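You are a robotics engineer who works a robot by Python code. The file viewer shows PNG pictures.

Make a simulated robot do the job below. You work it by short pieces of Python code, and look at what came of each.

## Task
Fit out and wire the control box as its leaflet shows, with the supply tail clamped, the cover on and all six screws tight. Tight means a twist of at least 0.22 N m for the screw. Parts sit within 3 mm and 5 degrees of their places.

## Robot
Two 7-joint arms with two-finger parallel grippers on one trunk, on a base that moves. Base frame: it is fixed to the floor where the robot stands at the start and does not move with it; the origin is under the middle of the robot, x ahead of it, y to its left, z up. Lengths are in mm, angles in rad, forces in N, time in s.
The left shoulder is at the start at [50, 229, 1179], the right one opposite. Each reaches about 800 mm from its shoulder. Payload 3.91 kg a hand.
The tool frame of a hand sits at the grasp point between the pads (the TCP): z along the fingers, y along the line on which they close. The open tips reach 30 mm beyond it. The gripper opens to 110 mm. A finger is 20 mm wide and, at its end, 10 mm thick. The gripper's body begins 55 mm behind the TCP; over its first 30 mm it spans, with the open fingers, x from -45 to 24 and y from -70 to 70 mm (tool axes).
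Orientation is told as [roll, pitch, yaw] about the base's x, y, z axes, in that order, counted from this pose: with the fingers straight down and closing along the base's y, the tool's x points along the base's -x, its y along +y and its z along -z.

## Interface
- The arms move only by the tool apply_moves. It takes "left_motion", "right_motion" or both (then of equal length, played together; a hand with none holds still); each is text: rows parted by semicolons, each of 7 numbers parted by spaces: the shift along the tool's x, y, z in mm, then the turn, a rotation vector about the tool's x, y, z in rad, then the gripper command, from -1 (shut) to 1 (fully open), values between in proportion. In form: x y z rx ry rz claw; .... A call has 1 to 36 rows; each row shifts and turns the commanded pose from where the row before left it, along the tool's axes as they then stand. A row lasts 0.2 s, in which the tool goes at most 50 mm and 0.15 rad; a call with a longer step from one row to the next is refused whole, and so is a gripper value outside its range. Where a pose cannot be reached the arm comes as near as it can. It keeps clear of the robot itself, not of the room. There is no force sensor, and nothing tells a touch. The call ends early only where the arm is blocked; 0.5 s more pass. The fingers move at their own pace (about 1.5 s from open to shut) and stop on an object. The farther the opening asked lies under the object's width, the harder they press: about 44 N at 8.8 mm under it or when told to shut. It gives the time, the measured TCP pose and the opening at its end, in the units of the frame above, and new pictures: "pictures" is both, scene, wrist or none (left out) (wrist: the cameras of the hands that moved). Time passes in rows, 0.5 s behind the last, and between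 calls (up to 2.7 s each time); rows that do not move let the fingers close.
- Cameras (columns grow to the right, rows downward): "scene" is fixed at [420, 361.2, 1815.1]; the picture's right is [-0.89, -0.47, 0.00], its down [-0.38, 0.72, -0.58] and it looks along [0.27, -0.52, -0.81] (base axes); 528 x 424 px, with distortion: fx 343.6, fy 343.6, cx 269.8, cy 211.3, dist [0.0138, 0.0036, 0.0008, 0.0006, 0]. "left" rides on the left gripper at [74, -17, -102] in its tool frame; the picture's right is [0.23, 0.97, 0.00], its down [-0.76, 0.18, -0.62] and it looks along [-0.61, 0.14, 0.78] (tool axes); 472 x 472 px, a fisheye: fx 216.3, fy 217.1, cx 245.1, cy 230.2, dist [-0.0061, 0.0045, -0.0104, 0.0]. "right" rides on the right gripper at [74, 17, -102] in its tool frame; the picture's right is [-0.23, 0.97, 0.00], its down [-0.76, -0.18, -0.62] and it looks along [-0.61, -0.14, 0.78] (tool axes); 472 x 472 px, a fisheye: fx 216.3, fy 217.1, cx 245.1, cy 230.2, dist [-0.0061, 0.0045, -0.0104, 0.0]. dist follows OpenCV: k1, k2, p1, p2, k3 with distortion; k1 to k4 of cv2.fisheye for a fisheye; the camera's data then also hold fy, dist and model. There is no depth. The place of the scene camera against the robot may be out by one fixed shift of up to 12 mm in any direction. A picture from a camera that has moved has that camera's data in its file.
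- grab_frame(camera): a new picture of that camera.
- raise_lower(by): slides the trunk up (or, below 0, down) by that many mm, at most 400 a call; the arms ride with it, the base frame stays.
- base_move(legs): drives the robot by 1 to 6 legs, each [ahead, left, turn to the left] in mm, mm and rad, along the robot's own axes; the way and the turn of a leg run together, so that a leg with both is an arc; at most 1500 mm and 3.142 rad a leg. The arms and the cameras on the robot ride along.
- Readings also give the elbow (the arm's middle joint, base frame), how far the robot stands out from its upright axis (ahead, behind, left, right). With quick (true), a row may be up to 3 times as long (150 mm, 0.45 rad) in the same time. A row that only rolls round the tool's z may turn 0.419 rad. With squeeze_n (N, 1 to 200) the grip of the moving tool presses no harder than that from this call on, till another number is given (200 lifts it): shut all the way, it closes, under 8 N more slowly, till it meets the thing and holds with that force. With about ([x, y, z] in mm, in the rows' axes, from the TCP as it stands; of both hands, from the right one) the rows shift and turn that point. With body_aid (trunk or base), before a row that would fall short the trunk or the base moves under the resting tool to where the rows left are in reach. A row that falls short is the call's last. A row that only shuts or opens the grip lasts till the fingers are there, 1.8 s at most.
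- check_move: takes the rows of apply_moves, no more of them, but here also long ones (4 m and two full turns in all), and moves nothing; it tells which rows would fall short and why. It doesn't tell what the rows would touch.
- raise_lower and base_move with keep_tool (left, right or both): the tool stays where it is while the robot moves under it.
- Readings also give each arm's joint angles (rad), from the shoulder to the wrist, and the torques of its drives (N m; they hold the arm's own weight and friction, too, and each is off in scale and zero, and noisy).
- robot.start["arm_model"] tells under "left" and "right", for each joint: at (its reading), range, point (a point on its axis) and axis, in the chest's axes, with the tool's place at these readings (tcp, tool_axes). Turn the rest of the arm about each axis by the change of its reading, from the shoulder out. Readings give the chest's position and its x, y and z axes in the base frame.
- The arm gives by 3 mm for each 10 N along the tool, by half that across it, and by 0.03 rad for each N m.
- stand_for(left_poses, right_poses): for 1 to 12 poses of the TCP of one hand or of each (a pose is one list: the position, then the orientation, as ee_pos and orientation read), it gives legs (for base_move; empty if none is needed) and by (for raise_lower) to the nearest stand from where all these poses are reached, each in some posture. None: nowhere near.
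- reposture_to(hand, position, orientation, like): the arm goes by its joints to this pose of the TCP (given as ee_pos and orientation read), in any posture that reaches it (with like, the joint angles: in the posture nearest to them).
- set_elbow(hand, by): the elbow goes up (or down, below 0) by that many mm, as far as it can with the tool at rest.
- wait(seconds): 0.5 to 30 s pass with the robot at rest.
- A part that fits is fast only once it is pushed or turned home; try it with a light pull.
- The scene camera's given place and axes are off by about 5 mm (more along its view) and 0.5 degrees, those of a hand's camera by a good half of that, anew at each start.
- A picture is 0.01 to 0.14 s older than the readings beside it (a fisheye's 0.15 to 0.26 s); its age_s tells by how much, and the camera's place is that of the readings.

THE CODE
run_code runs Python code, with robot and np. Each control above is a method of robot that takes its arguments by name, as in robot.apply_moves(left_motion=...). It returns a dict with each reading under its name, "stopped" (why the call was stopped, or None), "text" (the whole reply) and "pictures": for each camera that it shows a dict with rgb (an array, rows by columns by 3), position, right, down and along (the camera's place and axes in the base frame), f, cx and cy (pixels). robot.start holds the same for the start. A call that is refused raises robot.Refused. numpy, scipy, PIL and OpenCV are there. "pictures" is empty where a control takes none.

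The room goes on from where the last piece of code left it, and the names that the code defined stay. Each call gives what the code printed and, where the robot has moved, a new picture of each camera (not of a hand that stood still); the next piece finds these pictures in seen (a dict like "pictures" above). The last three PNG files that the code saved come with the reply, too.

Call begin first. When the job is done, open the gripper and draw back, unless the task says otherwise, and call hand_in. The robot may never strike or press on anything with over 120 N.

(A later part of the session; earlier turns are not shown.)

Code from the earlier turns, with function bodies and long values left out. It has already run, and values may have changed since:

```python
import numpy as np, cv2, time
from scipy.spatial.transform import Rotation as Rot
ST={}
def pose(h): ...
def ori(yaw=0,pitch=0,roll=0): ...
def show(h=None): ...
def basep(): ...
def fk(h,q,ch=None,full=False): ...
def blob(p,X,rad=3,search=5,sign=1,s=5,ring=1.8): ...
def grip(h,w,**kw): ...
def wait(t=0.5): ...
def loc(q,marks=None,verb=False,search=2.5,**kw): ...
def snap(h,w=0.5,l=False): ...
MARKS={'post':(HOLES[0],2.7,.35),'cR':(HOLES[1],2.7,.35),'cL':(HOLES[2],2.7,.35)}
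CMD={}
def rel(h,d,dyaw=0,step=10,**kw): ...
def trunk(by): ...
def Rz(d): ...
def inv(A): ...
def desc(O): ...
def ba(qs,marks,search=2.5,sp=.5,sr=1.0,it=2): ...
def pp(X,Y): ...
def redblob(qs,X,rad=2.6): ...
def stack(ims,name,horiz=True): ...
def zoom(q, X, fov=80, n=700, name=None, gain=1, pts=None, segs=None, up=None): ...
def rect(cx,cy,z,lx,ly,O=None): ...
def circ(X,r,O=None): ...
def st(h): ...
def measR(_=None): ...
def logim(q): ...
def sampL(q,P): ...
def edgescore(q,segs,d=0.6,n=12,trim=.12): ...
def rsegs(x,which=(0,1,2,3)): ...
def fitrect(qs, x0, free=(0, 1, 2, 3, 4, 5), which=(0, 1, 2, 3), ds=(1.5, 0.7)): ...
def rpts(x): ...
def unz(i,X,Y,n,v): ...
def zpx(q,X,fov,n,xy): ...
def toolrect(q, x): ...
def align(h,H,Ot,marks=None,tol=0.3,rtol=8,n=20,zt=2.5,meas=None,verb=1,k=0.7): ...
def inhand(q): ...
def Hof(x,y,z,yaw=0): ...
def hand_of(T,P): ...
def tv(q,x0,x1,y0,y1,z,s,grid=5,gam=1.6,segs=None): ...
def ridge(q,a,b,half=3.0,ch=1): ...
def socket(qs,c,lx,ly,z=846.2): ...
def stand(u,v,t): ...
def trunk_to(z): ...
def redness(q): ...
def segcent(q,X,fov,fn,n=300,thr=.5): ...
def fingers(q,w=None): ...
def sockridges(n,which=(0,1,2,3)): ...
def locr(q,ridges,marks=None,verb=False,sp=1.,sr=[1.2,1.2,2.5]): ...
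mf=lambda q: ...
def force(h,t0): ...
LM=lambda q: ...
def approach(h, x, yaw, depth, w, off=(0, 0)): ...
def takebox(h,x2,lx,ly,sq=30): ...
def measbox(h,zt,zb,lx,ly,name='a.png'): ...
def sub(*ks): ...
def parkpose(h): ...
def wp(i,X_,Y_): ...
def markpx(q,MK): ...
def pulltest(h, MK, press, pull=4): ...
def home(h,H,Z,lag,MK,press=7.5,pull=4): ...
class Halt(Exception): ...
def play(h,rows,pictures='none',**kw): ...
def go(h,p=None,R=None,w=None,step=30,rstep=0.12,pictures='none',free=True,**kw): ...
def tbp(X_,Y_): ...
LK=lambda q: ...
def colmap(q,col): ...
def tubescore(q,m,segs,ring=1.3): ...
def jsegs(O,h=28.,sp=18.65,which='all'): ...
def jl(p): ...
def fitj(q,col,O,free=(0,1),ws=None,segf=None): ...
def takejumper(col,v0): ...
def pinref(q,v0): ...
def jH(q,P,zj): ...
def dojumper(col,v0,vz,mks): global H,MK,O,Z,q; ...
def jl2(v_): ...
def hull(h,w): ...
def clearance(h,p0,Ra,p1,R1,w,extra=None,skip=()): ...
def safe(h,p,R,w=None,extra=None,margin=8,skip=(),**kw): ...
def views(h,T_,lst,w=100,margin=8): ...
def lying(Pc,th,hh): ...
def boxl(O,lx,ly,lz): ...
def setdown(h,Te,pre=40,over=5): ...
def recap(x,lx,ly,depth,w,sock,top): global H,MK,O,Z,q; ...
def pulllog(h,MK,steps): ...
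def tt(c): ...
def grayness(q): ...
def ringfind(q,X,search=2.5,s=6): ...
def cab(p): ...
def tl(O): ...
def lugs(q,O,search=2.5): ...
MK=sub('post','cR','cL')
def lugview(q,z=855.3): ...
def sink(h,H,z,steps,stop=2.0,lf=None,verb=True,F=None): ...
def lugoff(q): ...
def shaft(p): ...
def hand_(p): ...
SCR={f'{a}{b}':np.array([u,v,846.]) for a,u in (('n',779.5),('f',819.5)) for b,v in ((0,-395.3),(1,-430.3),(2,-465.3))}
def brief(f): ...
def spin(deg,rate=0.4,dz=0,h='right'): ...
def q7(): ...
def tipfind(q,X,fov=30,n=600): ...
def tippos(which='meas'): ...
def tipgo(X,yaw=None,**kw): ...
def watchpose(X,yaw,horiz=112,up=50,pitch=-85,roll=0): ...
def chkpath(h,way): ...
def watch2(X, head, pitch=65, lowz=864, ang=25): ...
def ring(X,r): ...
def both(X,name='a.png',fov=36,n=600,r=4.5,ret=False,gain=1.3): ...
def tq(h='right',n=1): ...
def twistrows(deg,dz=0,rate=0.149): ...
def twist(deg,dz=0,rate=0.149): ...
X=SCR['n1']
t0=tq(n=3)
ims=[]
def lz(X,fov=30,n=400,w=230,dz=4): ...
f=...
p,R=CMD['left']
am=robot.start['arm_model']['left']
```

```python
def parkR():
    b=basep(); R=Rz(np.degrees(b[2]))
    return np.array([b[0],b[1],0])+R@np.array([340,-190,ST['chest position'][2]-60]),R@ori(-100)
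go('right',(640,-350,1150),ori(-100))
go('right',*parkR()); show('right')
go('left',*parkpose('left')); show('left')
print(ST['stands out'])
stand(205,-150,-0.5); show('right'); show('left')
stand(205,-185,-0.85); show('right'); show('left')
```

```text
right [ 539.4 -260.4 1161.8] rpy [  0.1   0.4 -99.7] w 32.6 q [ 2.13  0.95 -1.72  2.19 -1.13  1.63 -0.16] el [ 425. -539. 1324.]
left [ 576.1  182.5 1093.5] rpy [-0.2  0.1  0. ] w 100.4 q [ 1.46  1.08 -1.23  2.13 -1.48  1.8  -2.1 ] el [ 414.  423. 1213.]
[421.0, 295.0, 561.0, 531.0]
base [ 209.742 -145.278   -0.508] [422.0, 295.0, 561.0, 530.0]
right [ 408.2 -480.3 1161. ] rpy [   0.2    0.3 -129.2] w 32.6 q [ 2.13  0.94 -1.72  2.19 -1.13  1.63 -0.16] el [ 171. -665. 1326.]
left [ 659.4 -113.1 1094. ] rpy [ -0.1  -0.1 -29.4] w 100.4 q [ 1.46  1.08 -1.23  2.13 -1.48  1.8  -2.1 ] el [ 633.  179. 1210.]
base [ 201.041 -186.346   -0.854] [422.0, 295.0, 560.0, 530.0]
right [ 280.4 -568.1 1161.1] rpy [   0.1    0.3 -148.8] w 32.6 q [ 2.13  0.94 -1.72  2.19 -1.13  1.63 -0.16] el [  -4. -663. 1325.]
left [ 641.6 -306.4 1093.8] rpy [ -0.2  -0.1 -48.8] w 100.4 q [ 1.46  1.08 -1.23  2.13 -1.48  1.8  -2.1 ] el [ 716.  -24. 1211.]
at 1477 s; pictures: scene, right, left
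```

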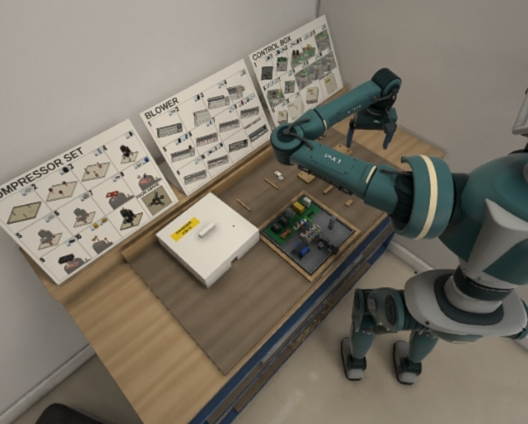

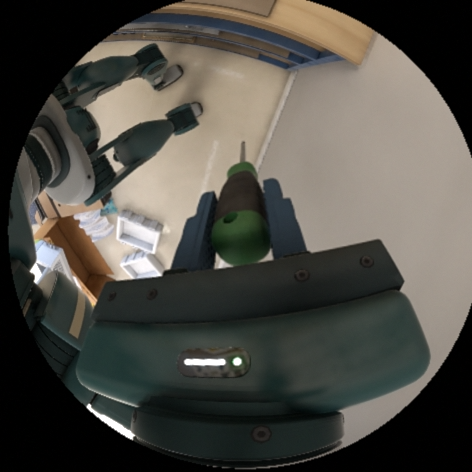

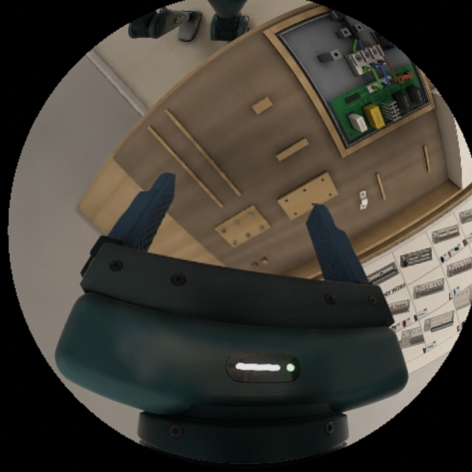

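```python
trunk_to(1140)
X=SCR['n0']
safe('left',X+[0,0,90],ori(0),w=22); show('left')
go('left',X+[0,0,42],ori(0),step=15); show('left')
q=snap('left')
SEG=[ring(SCR[k],4.5) for k in SCR]
stack([zoom(q,(795,-415,846),fov=90,n=800,gain=1.3,segs=SEG),zoom(q,X,fov=36,n=800,gain=1.3,segs=SEG)],'a.png')
brief(blob); brief(loc)
for k in SCR: 
    try: print(k,blob(q,SCR[k],rad=2.6,search=2.5,sign=1,ring=1.55))
    except Exception as e: print(k,e)
```

```text
left [ 777.8 -395.   932. ] rpy [ 0.1  0.2 -0.1] w 45.6 q [ 1.36  0.82 -1.31  1.42 -1.72  1.66 -1.71] el [ 716. -103. 1099.]
left [ 778.1 -394.8  888.5] rpy [ 0.2  0.2 -0.1] w 21.7 q [ 1.29  0.81 -1.33  1.4  -1.76  1.58 -1.73] el [ 714. -102. 1082.]
blob : search, rad ring <binary_op *> <binary_op +> 1 <binary_op +> =>r; np ceil + NULL|self r <call> =>r; patch + NULL p, X r, s <call> =>a; np log + NULL|self a 8 <binary_op +> <call> =>a; int + NULL rad, ring <binary_op *> s <binary_op *> <call> 1 <binary_op +> =>n; np mgrid n <unary_neg> n 1 <binary_op +> <build_sli> n <unary_neg> n 1 <binary_op +> <build_sli> <build_tup> <binary_su> <unpack_se> =>yy, xx; np hypot + NULL|self xx, yy <call> s <binary_op /> =>d; np clip + NULL|self rad, d <binary_op -> s <binary_op *> 0.5 <binary_op +> 0 1 <call> =>k1; np clip + NULL|self rad, ring <binary_op *> d <binary_op -> s <binary_op *> 0.5 <binary_op +> 0 1 <call> k1 <binary_op -> =>k2; k2, k2 sum + NULL|self <call> <binary_op /> k1, k1 sum + NULL|self <call> <binary_op /> <binary_op -> sign <binary_op *> =>k; cv2 filter2D + NULL|self a -1 k astype + NULL|self np float32 <call> <call> =>f; a shape 0 <binary_su> 1 <binary_op -> 2 <binary_op /> =>c; np mgrid None a shape 0 <binary_su> <build_sli> None a shape 1 <binary_su> <build_sli> <build_tup> <binary_su> <unpack_se> =>Y; =>Xx; np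 where + NULL|self np hypot + NULL|self Y c <binary_op -> Xx c <binary_op -> <call> search, s <binary_op *> <compare_o <=> f -9 <call> =>f2; np unravel_index + NULL|self f2 argmax + NULL|self <call> f shape <call> <unpack_se> =>i; =>j; 0.5 f i 1 <binary_op -> j <build_tup> <binary_su> f i 1 <binary_op +> j <build_tup> <binary_su> <binary_op -> <binary_op *> f i 1 <binary_op -> j <build_tup> <binary_su> 2 f i j <build_tup> <binary_su> <binary_op *> <binary_op -> f i 1 <binary_op +> j <build_tup> <binary_su> <binary_op +> 1e-12 <binary_op -> <binary_op /> =>di; 0.5 f i j 1 <binary_op -> <build_tup> <binary_su> f i j 1 <binary_op +> <build_tup> <binary_su> <binary_op -> <binary_op *> f i j 1 <binary_op -> <build_tup> <binary_su> 2 f i j <build_tup> <binary_su> <binary_op *> <binary_op -> f i j 1 <binary_op +> <build_tup> <binary_su> <binary_op +> 1e-12 <binary_op -> <binary_op /> =>dj; np array + NULL|self X float <call> i np clip + NULL|self di -1 1 <call> <binary_op +> c <binary_op -> <unary_neg> s <binary_op /> j np clip + NULL|self dj -1 1 <call> <binary_op +> c <binary_op -> <unary_neg> s <binary_op /> 0 <build_lis> <binary_op +> =>P; P proj + NULL p P <call> 0 <binary_su> float + NULL f i j <build_tup> <binary_su> <call> <build_tup> <return_va>

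loc : <build_lis> =>ob; <build_lis> =>nm; marks <pop_jump_ to L1> MARKS <jump_forw to L2> marks items + NULL|self <call> <get_iter> <for_iter to L7> <unpack_se> =>k; <unpack_se> =>X, rad; =>thr; visible + NULL q, X <call> <to_bool> <pop_jump_ to L4> <jump_back to L3> blob + NULL q, X rad, search np sign + NULL|self thr <call> <call> <unpack_se> =>P, uv; =>sc; sc abs + NULL thr <call> <compare_o bool(>)> <pop_jump_ to L5> <jump_back to L3> np linalg norm + NULL|self P, X <binary_op -> <call> search 0.25 <binary_op -> <compare_o bool(<)> <pop_jump_ to L6> <jump_back to L3> ob append + NULL|self X, uv <build_tup> <call> <pop_top> nm append + NULL|self k <call> <pop_top> <jump_back to L3> <end_for> <pop_top> ob <to_bool> <pop_jump_ to L9> verb <to_bool> <pop_jump_ to L8> print + NULL 'loc: no marks' <call> <pop_top> q <return_va> solveloc + NULL q, ob <build_tup> <build_map> kw <dict_merg> <call_func> =>r; verb <to_bool> <pop_jump_ to L10> print + NULL 'loc' nm, r 'loc' <binary_su> 0 <binary_su> round + NULL|self 2 <call> 'res' np abs + NULL|self r 'loc' <binary_su> 1 <binary_su> <call> max + NULL|self <call> round + NULL|self 2 <call> <call> <pop_top> r <return_va>

n0 (array([ 779.407, -395.245,  846.   ]), array([244.049, 191.738]), 0.1707007884979248)
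n1 (array([ 779.58, -430.01,  846.  ]), array([198.988, 183.386]), 0.15174216032028198)
n2 (array([ 779.498, -465.243,  846.   ]), array([155.265, 176.112]), 0.20818330347537994)
f0 (array([ 819.303, -395.46 ,  846.   ]), array([233.528, 231.743]), 0.2761933207511902)
f1 (array([ 819.039, -430.359,  846.   ]), array([193.772, 224.282]), 0.2220415621995926)
f2 (array([ 818.868, -465.222,  846.   ]), array([155.465, 217.091]), 0.22065043449401855)
at 1483 s; pictures: scene, right, left, a.png
```

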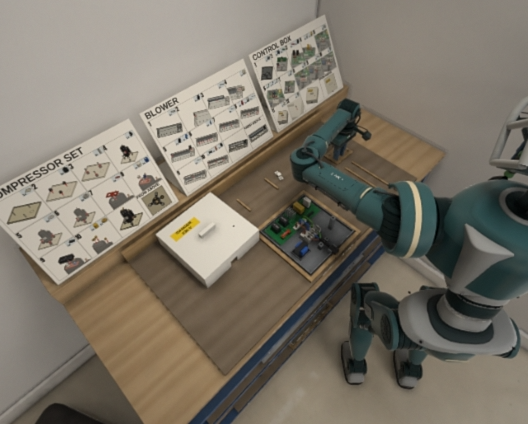

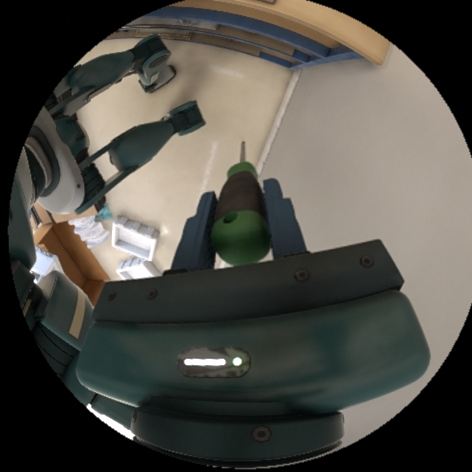

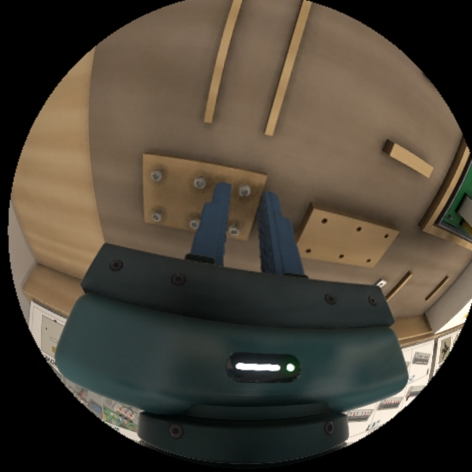

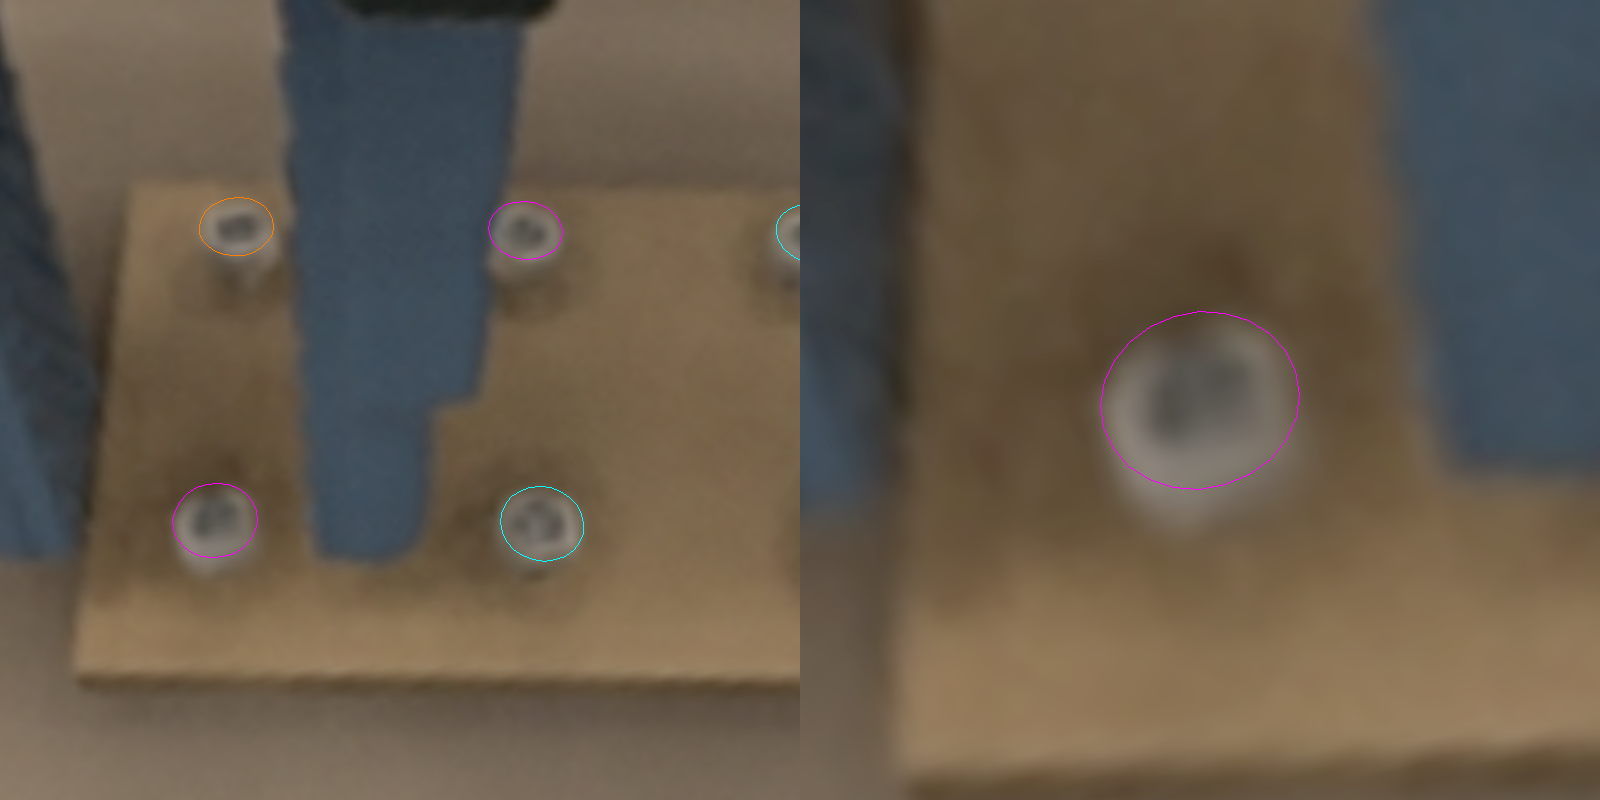

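```python
SM={k:(SCR[k].copy(),2.6,0.09) for k in SCR}
def servo(h,P,marks,pt=(0,0,0),tol=0.35,n=8,k=0.8,zt=0.5,verb=True,search=2.5):
    # bring the point pt (tool frame) of hand h to P, by pictures
    for i in range(n):
        q=loc(snap(h),marks,search=search)
        if 'loc' not in q: raise Halt('no marks')
        p,R=q['T']; e=np.array(P,float)-(p+R@np.array(pt,float))
        if verb: print('  servo',e.round(2),'loc',q['loc'][0].round(2))
        if np.abs(e).max()>6: raise Halt('servo error large')
        if np.hypot(*e[:2])<tol and abs(e[2])<zt: break
        if np.hypot(*e[:2])<tol: trunk(e[2])
        else: rel(h,(k*e[0],k*e[1],k*e[2] if abs(e[2])>zt else 0))
    return q
go('left',X+[0,0,34],ori(0),step=8,free=False,w=18)
q=servo('left',X+[0,0,34],SM,tol=0.5)
trunk(-6.8)
q=loc(snap('left'),SM,True); print(q['T'][0]-X, pose('left')[0]-X)
zoom(q,X,fov=40,n=800,gain=1.5,segs=SEG,name='a.png');
```

```text
servo [ 1.28 -0.71 -1.09] loc [0.08 0.07 0.19 0.33 0.25 0.19]
  servo [-0.72  0.07 -0.63] loc [ 0.04 -0.07  0.46  0.65 -0.29 -1.05]
  servo [ 0.1   0.44 -0.94] loc [-0.21  0.61  1.37  0.24  0.22  0.01]
  servo [-0.18  0.27  0.19] loc [ 0.7  -0.19  0.13  0.53  0.05 -0.18]
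loc ['n0', 'n2', 'f0', 'f1', 'f2'] [ 0.51 -0.34  0.9  -0.2   0.04 -0.45] res 0.34
[-0.048 -0.536 26.818] [-0.733  0.435 26.1  ]
at 1489 s; pictures: scene, right, left, a.png
```

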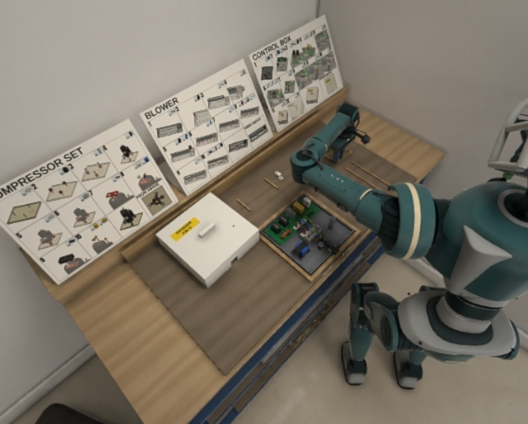

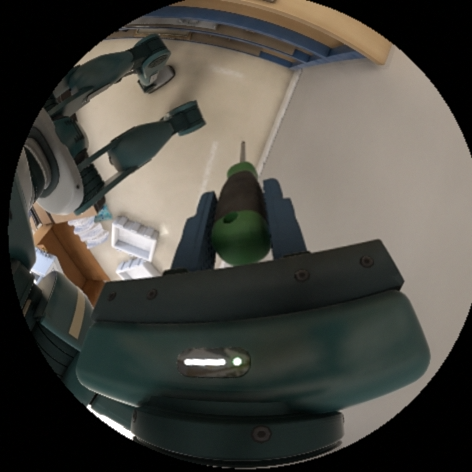

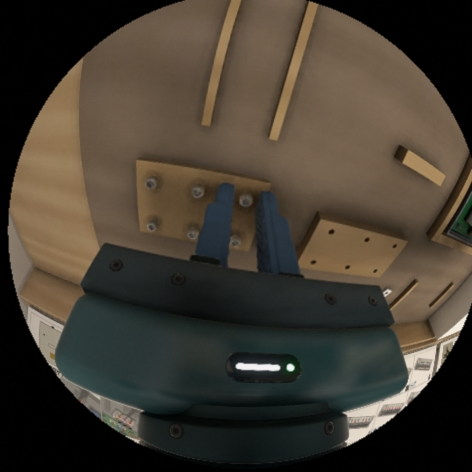

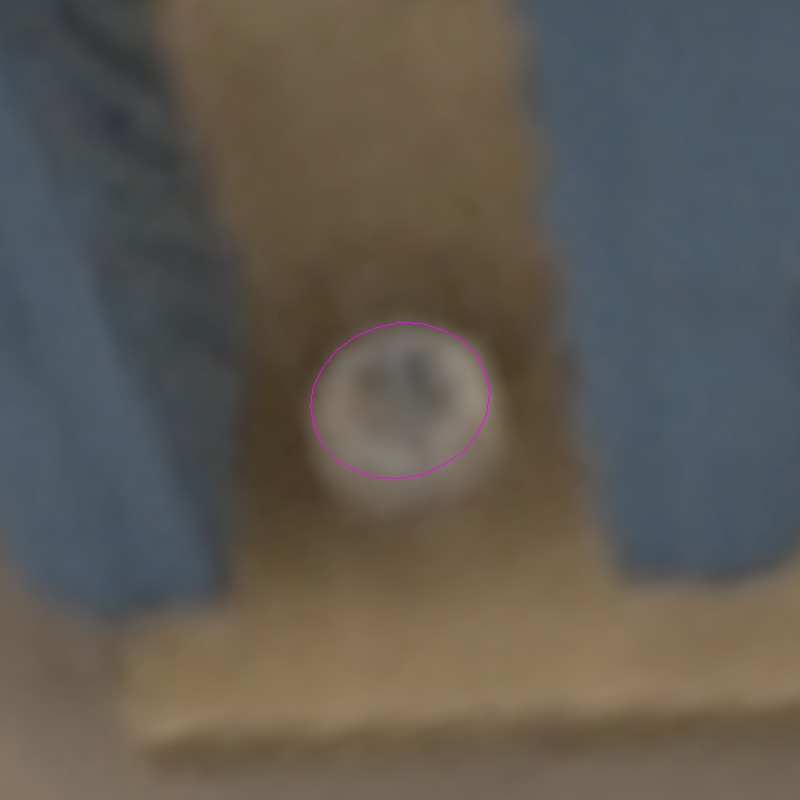

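```python
print(grip('left',0,squeeze_n=12)); wait(0.8); print(ST['left_gripper_width'])
q1=snap('left')
trunk(8); q2=snap('left'); trunk(25); q3=snap('left'); print(ST['left_gripper_width'])
def inz(q,pt=(0,0,32),fov=36,n=500,segs=None,gain=1.5):
    p,R=q['T']; S=None if segs is None else [[p+R@np.array(x,float) for x in s] for s in segs]
    return zoom(q,p+R@np.array(pt,float),fov=fov,n=n,gain=gain,segs=S)
stack([inz(q) for q in (q1,q2,q3)],'a.png')
```

```text
7.7
7.3
7.3
at 1494 s; pictures: scene, right, left, a.png
```

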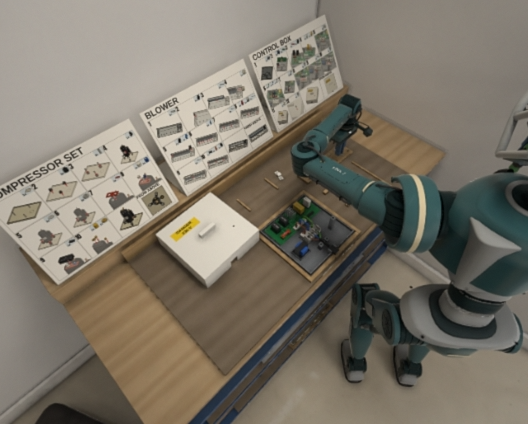

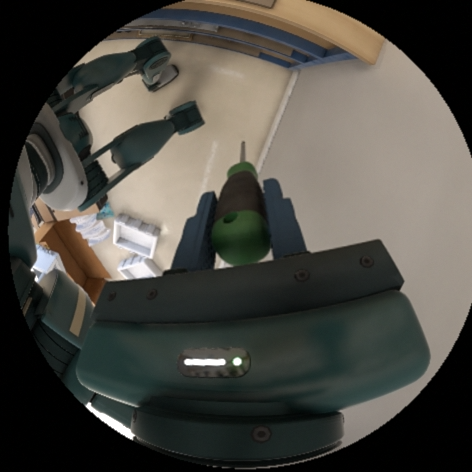

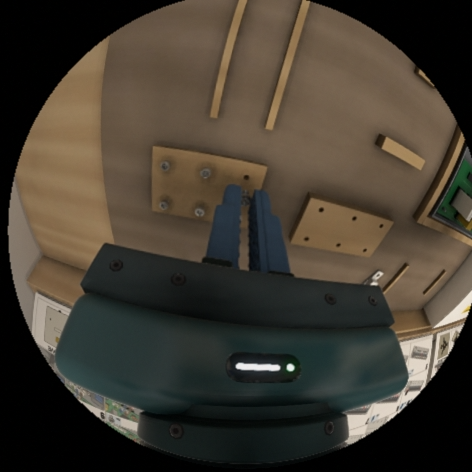

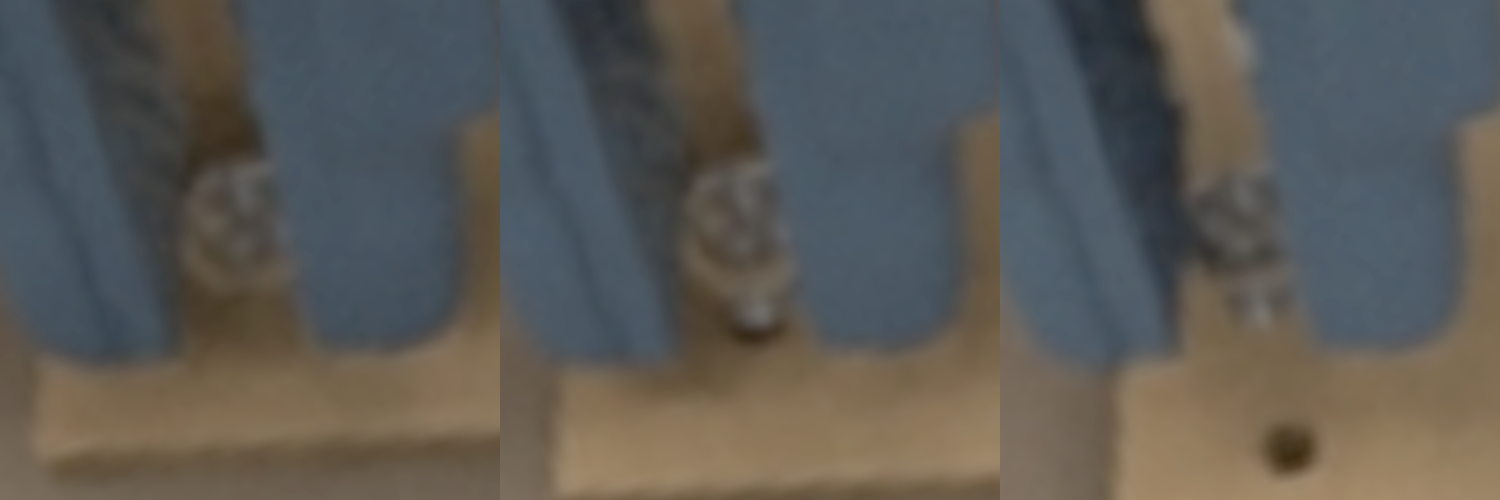

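```python
EMPTY={'n0':1}
go('left',X+[0,0,120],ori(-10))
trunk_to(1200)
go('left',*parkpose('left')); show('left')
stand(205,-150,-0.5)
stand(203,-60,0); show('right'); show('left'); print(ST['left_gripper_width'])
```

```text
left [ 637.1 -308.9 1072.2] rpy [  0.2  -0.3 -49.1] w 7.3 q [ 1.45  1.06 -1.21  2.13 -1.5   1.82 -2.09] el [ 717.  -31. 1187.]
base [ 206.007 -150.898   -0.509] [423.0, 295.0, 557.0, 531.0]
base [201.844 -66.185   0.   ] [423.0, 295.0, 557.0, 531.0]
right [ 539.6 -254.5 1140. ] rpy [  0.2   0.2 -99.8] w 32.6 q [ 2.13  0.95 -1.72  2.19 -1.13  1.63 -0.16] el [ 422. -532. 1300.]
left [ 578.6  185.8 1070.7] rpy [ 0.1 -0.2 -0.1] w 7.3 q [ 1.44  1.06 -1.21  2.12 -1.5   1.82 -2.09] el [ 416.  427. 1187.]
7.3
at 1503 s; pictures: scene, right, left
```

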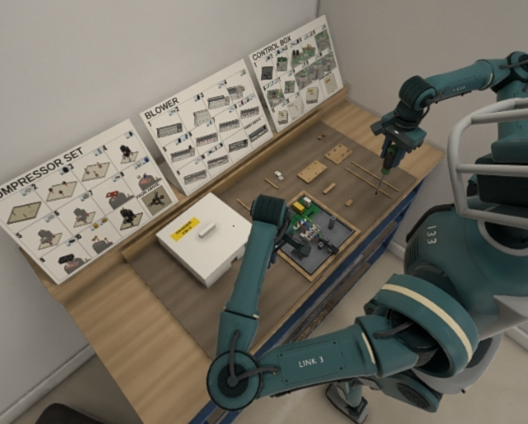

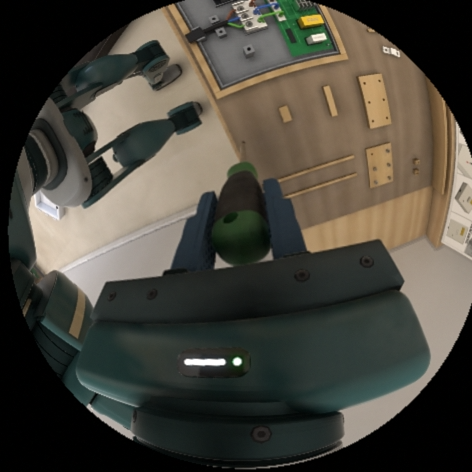

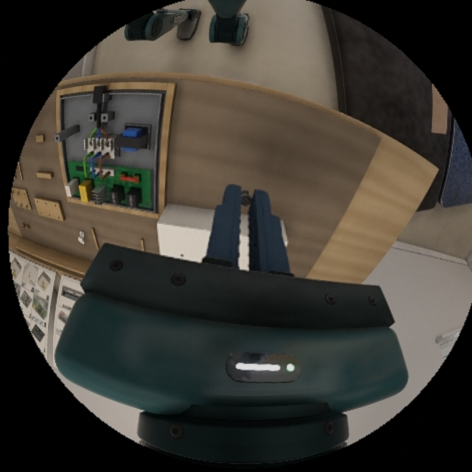

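```python
cr=snap('right')['position']; print(cr)
Rs=Rot.from_euler('x',-75,degrees=True).as_matrix()@ori(0)
Ps=cr+[0,18,-100]-Rs@np.array([0,0,35.])
print(Ps,chkpath('left',[(Ps-Rs[:,2]*130+[0,0,-30],Rs),(Ps,Rs)]))
```

```text
[ 571.331 -184.836 1244.076]
[ 571.331 -133.028 1153.135] every row is in reach
at 1503 s; pictures: scene
```

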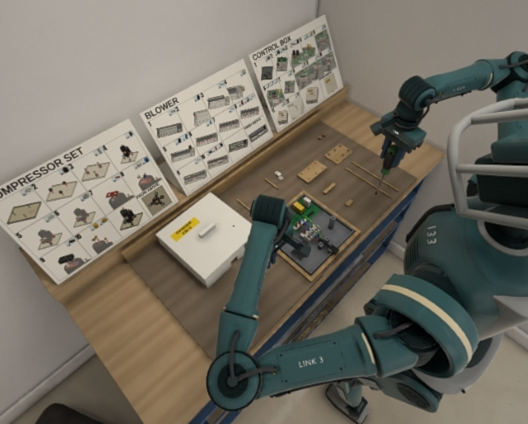

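```python
go('left',Ps-Rs[:,2]*130+[0,0,-30],Rs); go('left',Ps,Rs); show('left')
qs=snap('right'); qo=snap('left',0); p,R=qo['T']
def scrseg(p,R,z0=26.8,hh=4.5,L=14,r=4.2,rs=2.0):
    return [[p+R@np.array(x,float) for x in s] for s in ([(r,0,z0),(r,0,z0+hh),(rs,0,z0+hh),(rs,0,z0+L),(-rs,0,z0+L),(-rs,0,z0+hh),(-r,0,z0+hh),(-r,0,z0),(r,0,z0)],[(10,13.6,10),(10,13.6,30),(-10,13.6,30),(-10,13.6,10)],[(10,-13.6,10),(10,-13.6,30),(-10,-13.6,30),(-10,-13.6,10)])]
stack([zoom(qs,p+R@[0,0,32],fov=40,n=800,gain=1.4,up=-R[:,2],segs=scrseg(p,R)),zoom(qs,p+R@[0,0,32],fov=40,n=800,gain=1.4,up=-R[:,2])],'a.png')
print(R.T@(qs['position']-p))
```

```text
left [ 572.2 -133.9 1154. ] rpy [-74.9   0.1  -0.1] w 7.3 q [ 1.25  0.62 -1.2   2.09 -1.4   0.57 -1.88] el [ 503.  328. 1123.]
[ -0.099 -99.731  25.544]
at 1508 s; pictures: scene, left, a.png
```

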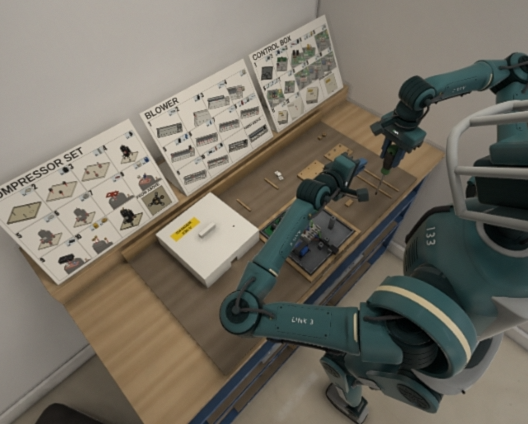

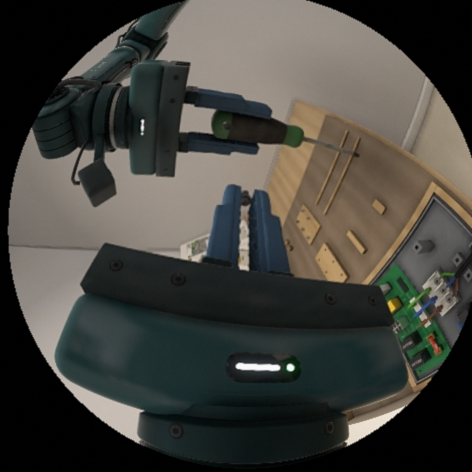

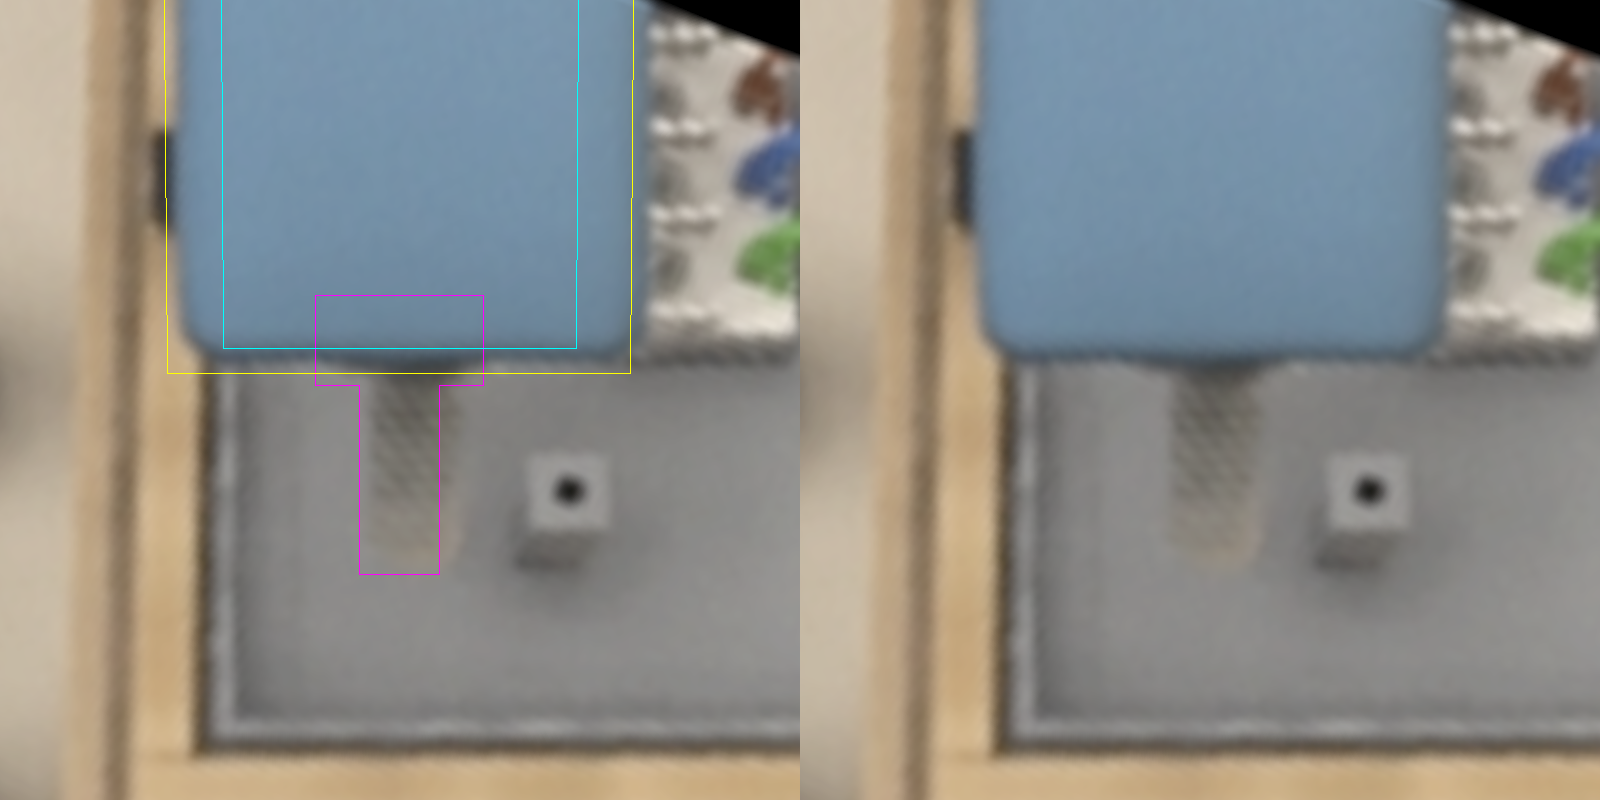

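```python
ST_=np.array([0,0,40.7])
go('left',Ps-Rs[:,2]*130+[0,0,-30],Rs)
go('left',(600,0,1040),ori(0))
go('right',(540,-290,1160),ori(-100))
HN=MARKS['sN'][0].copy()
safe('left',HN+[0,0,90],ori(0)); show('left')
q=loc(snap('left'),MK,True)
go('left',HN+[0,0,75],ori(0),step=10)
q=loc(snap('left'),MK,True); print(q['T'][0]-HN)
LS=[ring(MARKS[k][0]+[0,0,1],r) for k in ('sG','sN','sB') for r in (3,6)]
stack([zoom(q,HN,fov=70,n=800,gain=1.5,segs=LS),zoom(q,HN,fov=70,n=800,gain=1.5)],'a.png')
```

```text
left [620.6 -60.5 944.3] rpy [-0.1 -0.2  0.1] w 7.3 q [ 1.44  0.28 -1.63  1.68 -1.71  1.49 -1.73] el [ 551.  231. 1161.]
loc ['post', 'cR', 'cL'] [-0.4   1.49 -0.72  0.07  0.22  0.27] res 0.12
loc ['post', 'cR', 'cL'] [-0.57  1.35 -0.42  0.01  0.22  0.4 ] res 0.12
[-1.899  0.615 74.87 ]
at 1517 s; pictures: scene, right, left, a.png
```

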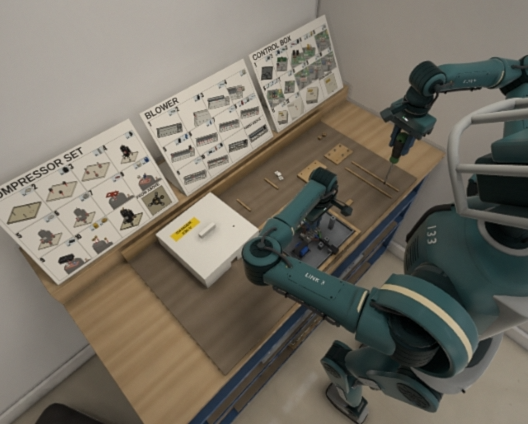

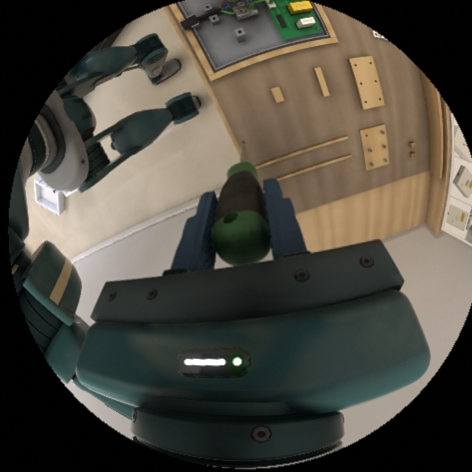

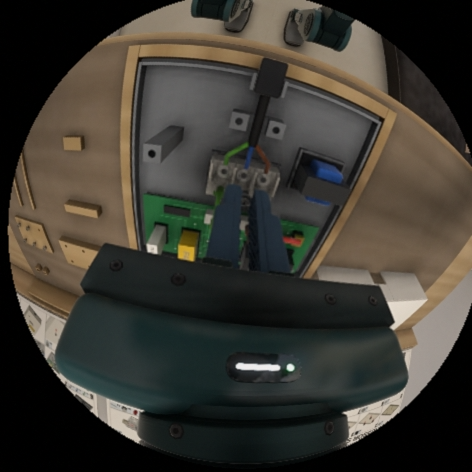

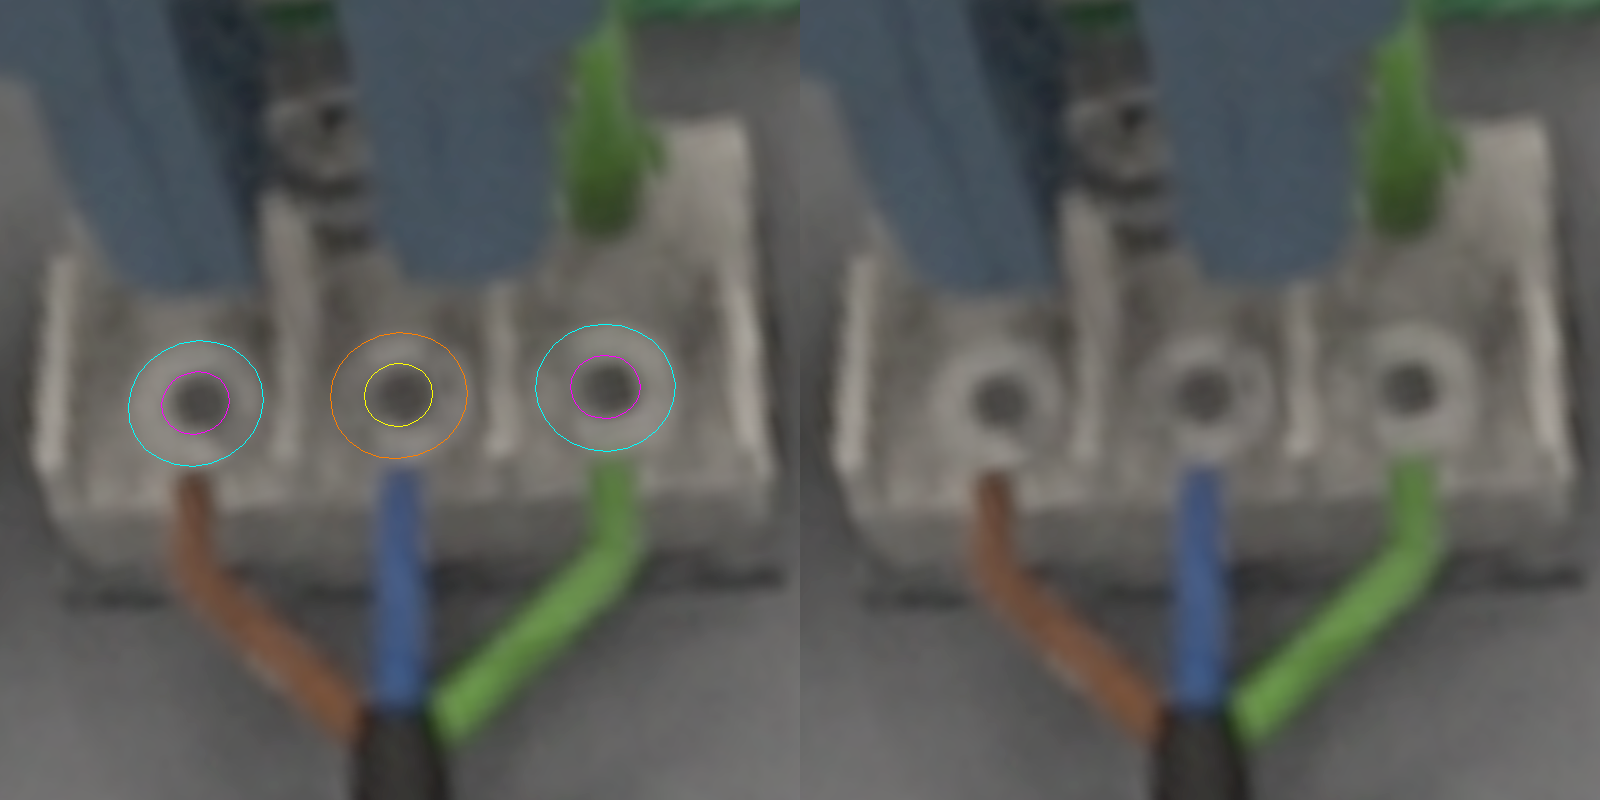

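```python
for k in ('sG','sN','sB'):
    P,uv,sc=blob(q,MARKS[k][0]+[0,0,0.4],2.4,2,1); print(k,(P-MARKS[k][0]).round(2),round(sc,2))
def tring(c,r): return [(c[0]+r*np.cos(a),c[1]+r*np.sin(a),c[2]) for a in np.linspace(0,2*np.pi,25)]
SS=[tring((0,0,26.8),4.1),tring((0,0,40.2),2.2),tring((0,0,30.8),4.1)]
stack([inz(x,fov=24,n=520,segs=SS,gain=2) for x in (q2,q3,q)],'a.png')
stack([inz(x,fov=24,n=520,gain=2) for x in (q2,q3,q)],'b.png')
```

```text
sG [ 0.11 -0.45  0.4 ] 0.53
sN [ 0.18 -0.46  0.4 ] 0.43
sB [ 0.3 -0.3  0.4] 0.5
at 1517 s; pictures: a.png, b.png
```

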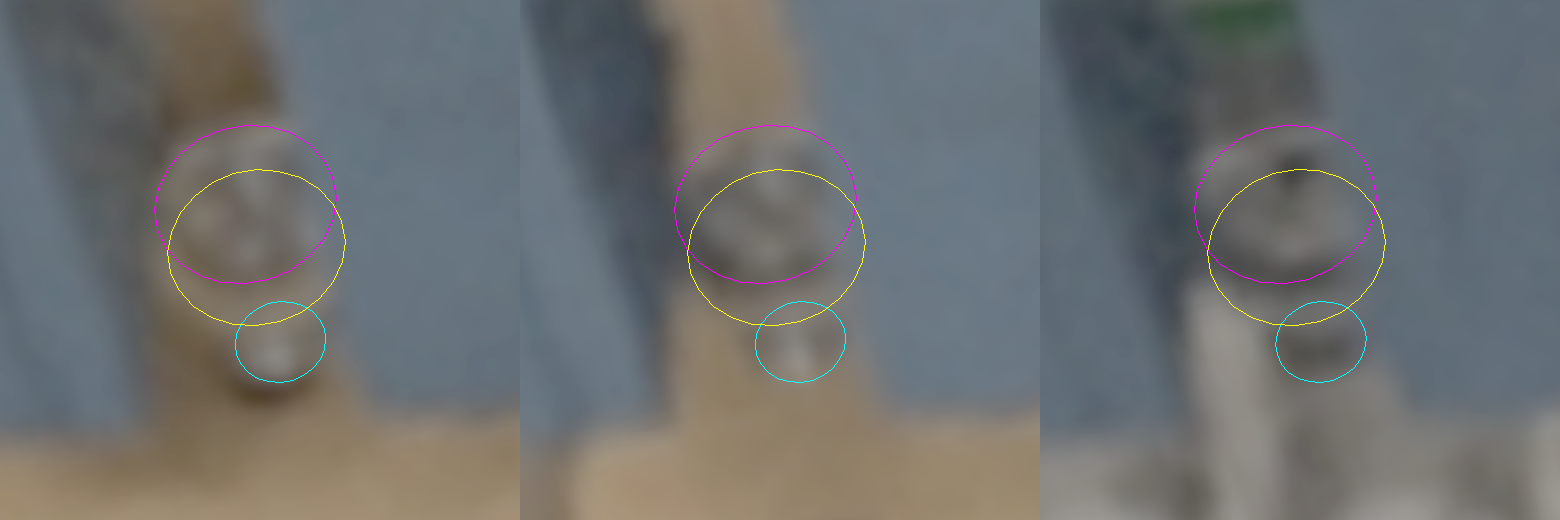

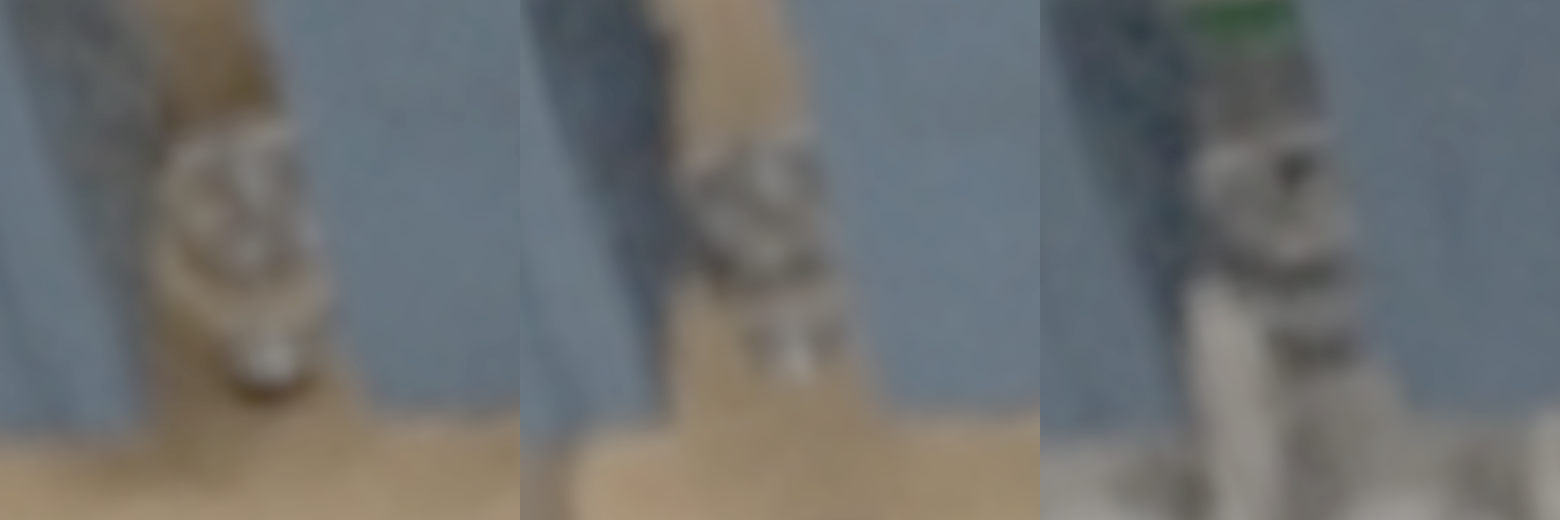

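```python
ST_=np.array([0,0.25,40.7]); HT=np.array([622.05,-60.45,854.1])
q=servo('left',HT+[0,0,34],MK,pt=ST_,tol=0.6,zt=1.5)
t0=tq('left',2)
trunk(-20); print(force('left',t0).round(1))
trunk(-9.5); print(force('left',t0).round(1))
q=servo('left',HT+[0,0,4.5],MK,pt=ST_,tol=0.25,zt=0.6,n=12)
p,R=q['T']; SW=[[p+R@np.array(x) for x in s] for s in SS]
stack([zoom(q,HT,fov=50,n=800,gain=1.8,segs=[ring(HT,2.5)]+SW[1:2]),zoom(q,HT,fov=50,n=800,gain=1.8)],'a.png')
```

```text
servo [ 1.77 -1.24 -0.48] loc [-0.56  1.36 -0.23  0.02  0.25  0.39]
  servo [ 0.02 -0.67 -0.16] loc [-0.13  0.83 -0.16  0.01  0.14  0.33]
  servo [ 0.04 -0.7  -0.15] loc [-0.08  0.78 -0.16  0.    0.14  0.31]
  servo [-0.52  0.94 -0.1 ] loc [ 0.    1.05 -0.05 -0.03  0.18  0.54]
  servo [-1.15  0.31 -0.  ] loc [-0.39  0.48 -0.36  0.1   0.02 -0.  ]
  servo [ 0.97 -0.43 -0.02] loc [-0.36  0.88 -0.21 -0.02  0.23  0.36]
  servo [-0.53 -0.45 -0.1 ] loc [-0.17  0.33 -0.74 -0.09  0.1   0.46]
  servo [-0.48 -0.41 -0.11] loc [-0.18  0.3  -0.72 -0.04  0.03  0.29]
[-0.7  0.1  0.8]
[-0.6  0.1  1.2]
  servo [ 0.39  0.22 -0.08] loc [ 0.11  0.83  0.96 -0.14  0.33  0.42]
  servo [-0.33 -0.4  -0.06] loc [-0.06  0.21 -0.56 -0.28  0.21  0.6 ]
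  servo [ 1.06 -0.52 -0.12] loc [-0.85  0.64 -0.45 -0.17  0.26  0.48]
  servo [ 0.25  0.16 -0.02] loc [-0.37  0.62 -0.39 -0.25  0.34  0.81]
  servo [-0.38 -0.36  0.02] loc [-0.7   0.56 -0.31 -0.28  0.34  0.77]
  servo [0.34 0.2  0.03] loc [ 0.09  0.67 -0.7  -0.23  0.24  0.74]
  servo [-0.44  1.02  0.25] loc [-0.9   0.57 -0.22 -0.22  0.33  0.63]
  servo [-0.3  -0.28  0.28] loc [-1.1   0.49  0.03  0.01  0.15  0.05]
  servo [-0.33 -0.33  0.25] loc [-1.07  0.59  0.06 -0.12  0.27  0.27]
  servo [0.33 0.45 0.31] loc [-0.45  0.89 -0.1  -0.14  0.28  0.54]
  servo [ 0.1  -0.47  0.01] loc [-0.66  1.1  -0.19 -0.03  0.23  0.16]
  servo [-0.69  0.15 -0.91] loc [-0.41  1.62  0.05 -0.19  0.37  0.54]
at 1538 s; pictures: scene, right, left, a.png
```

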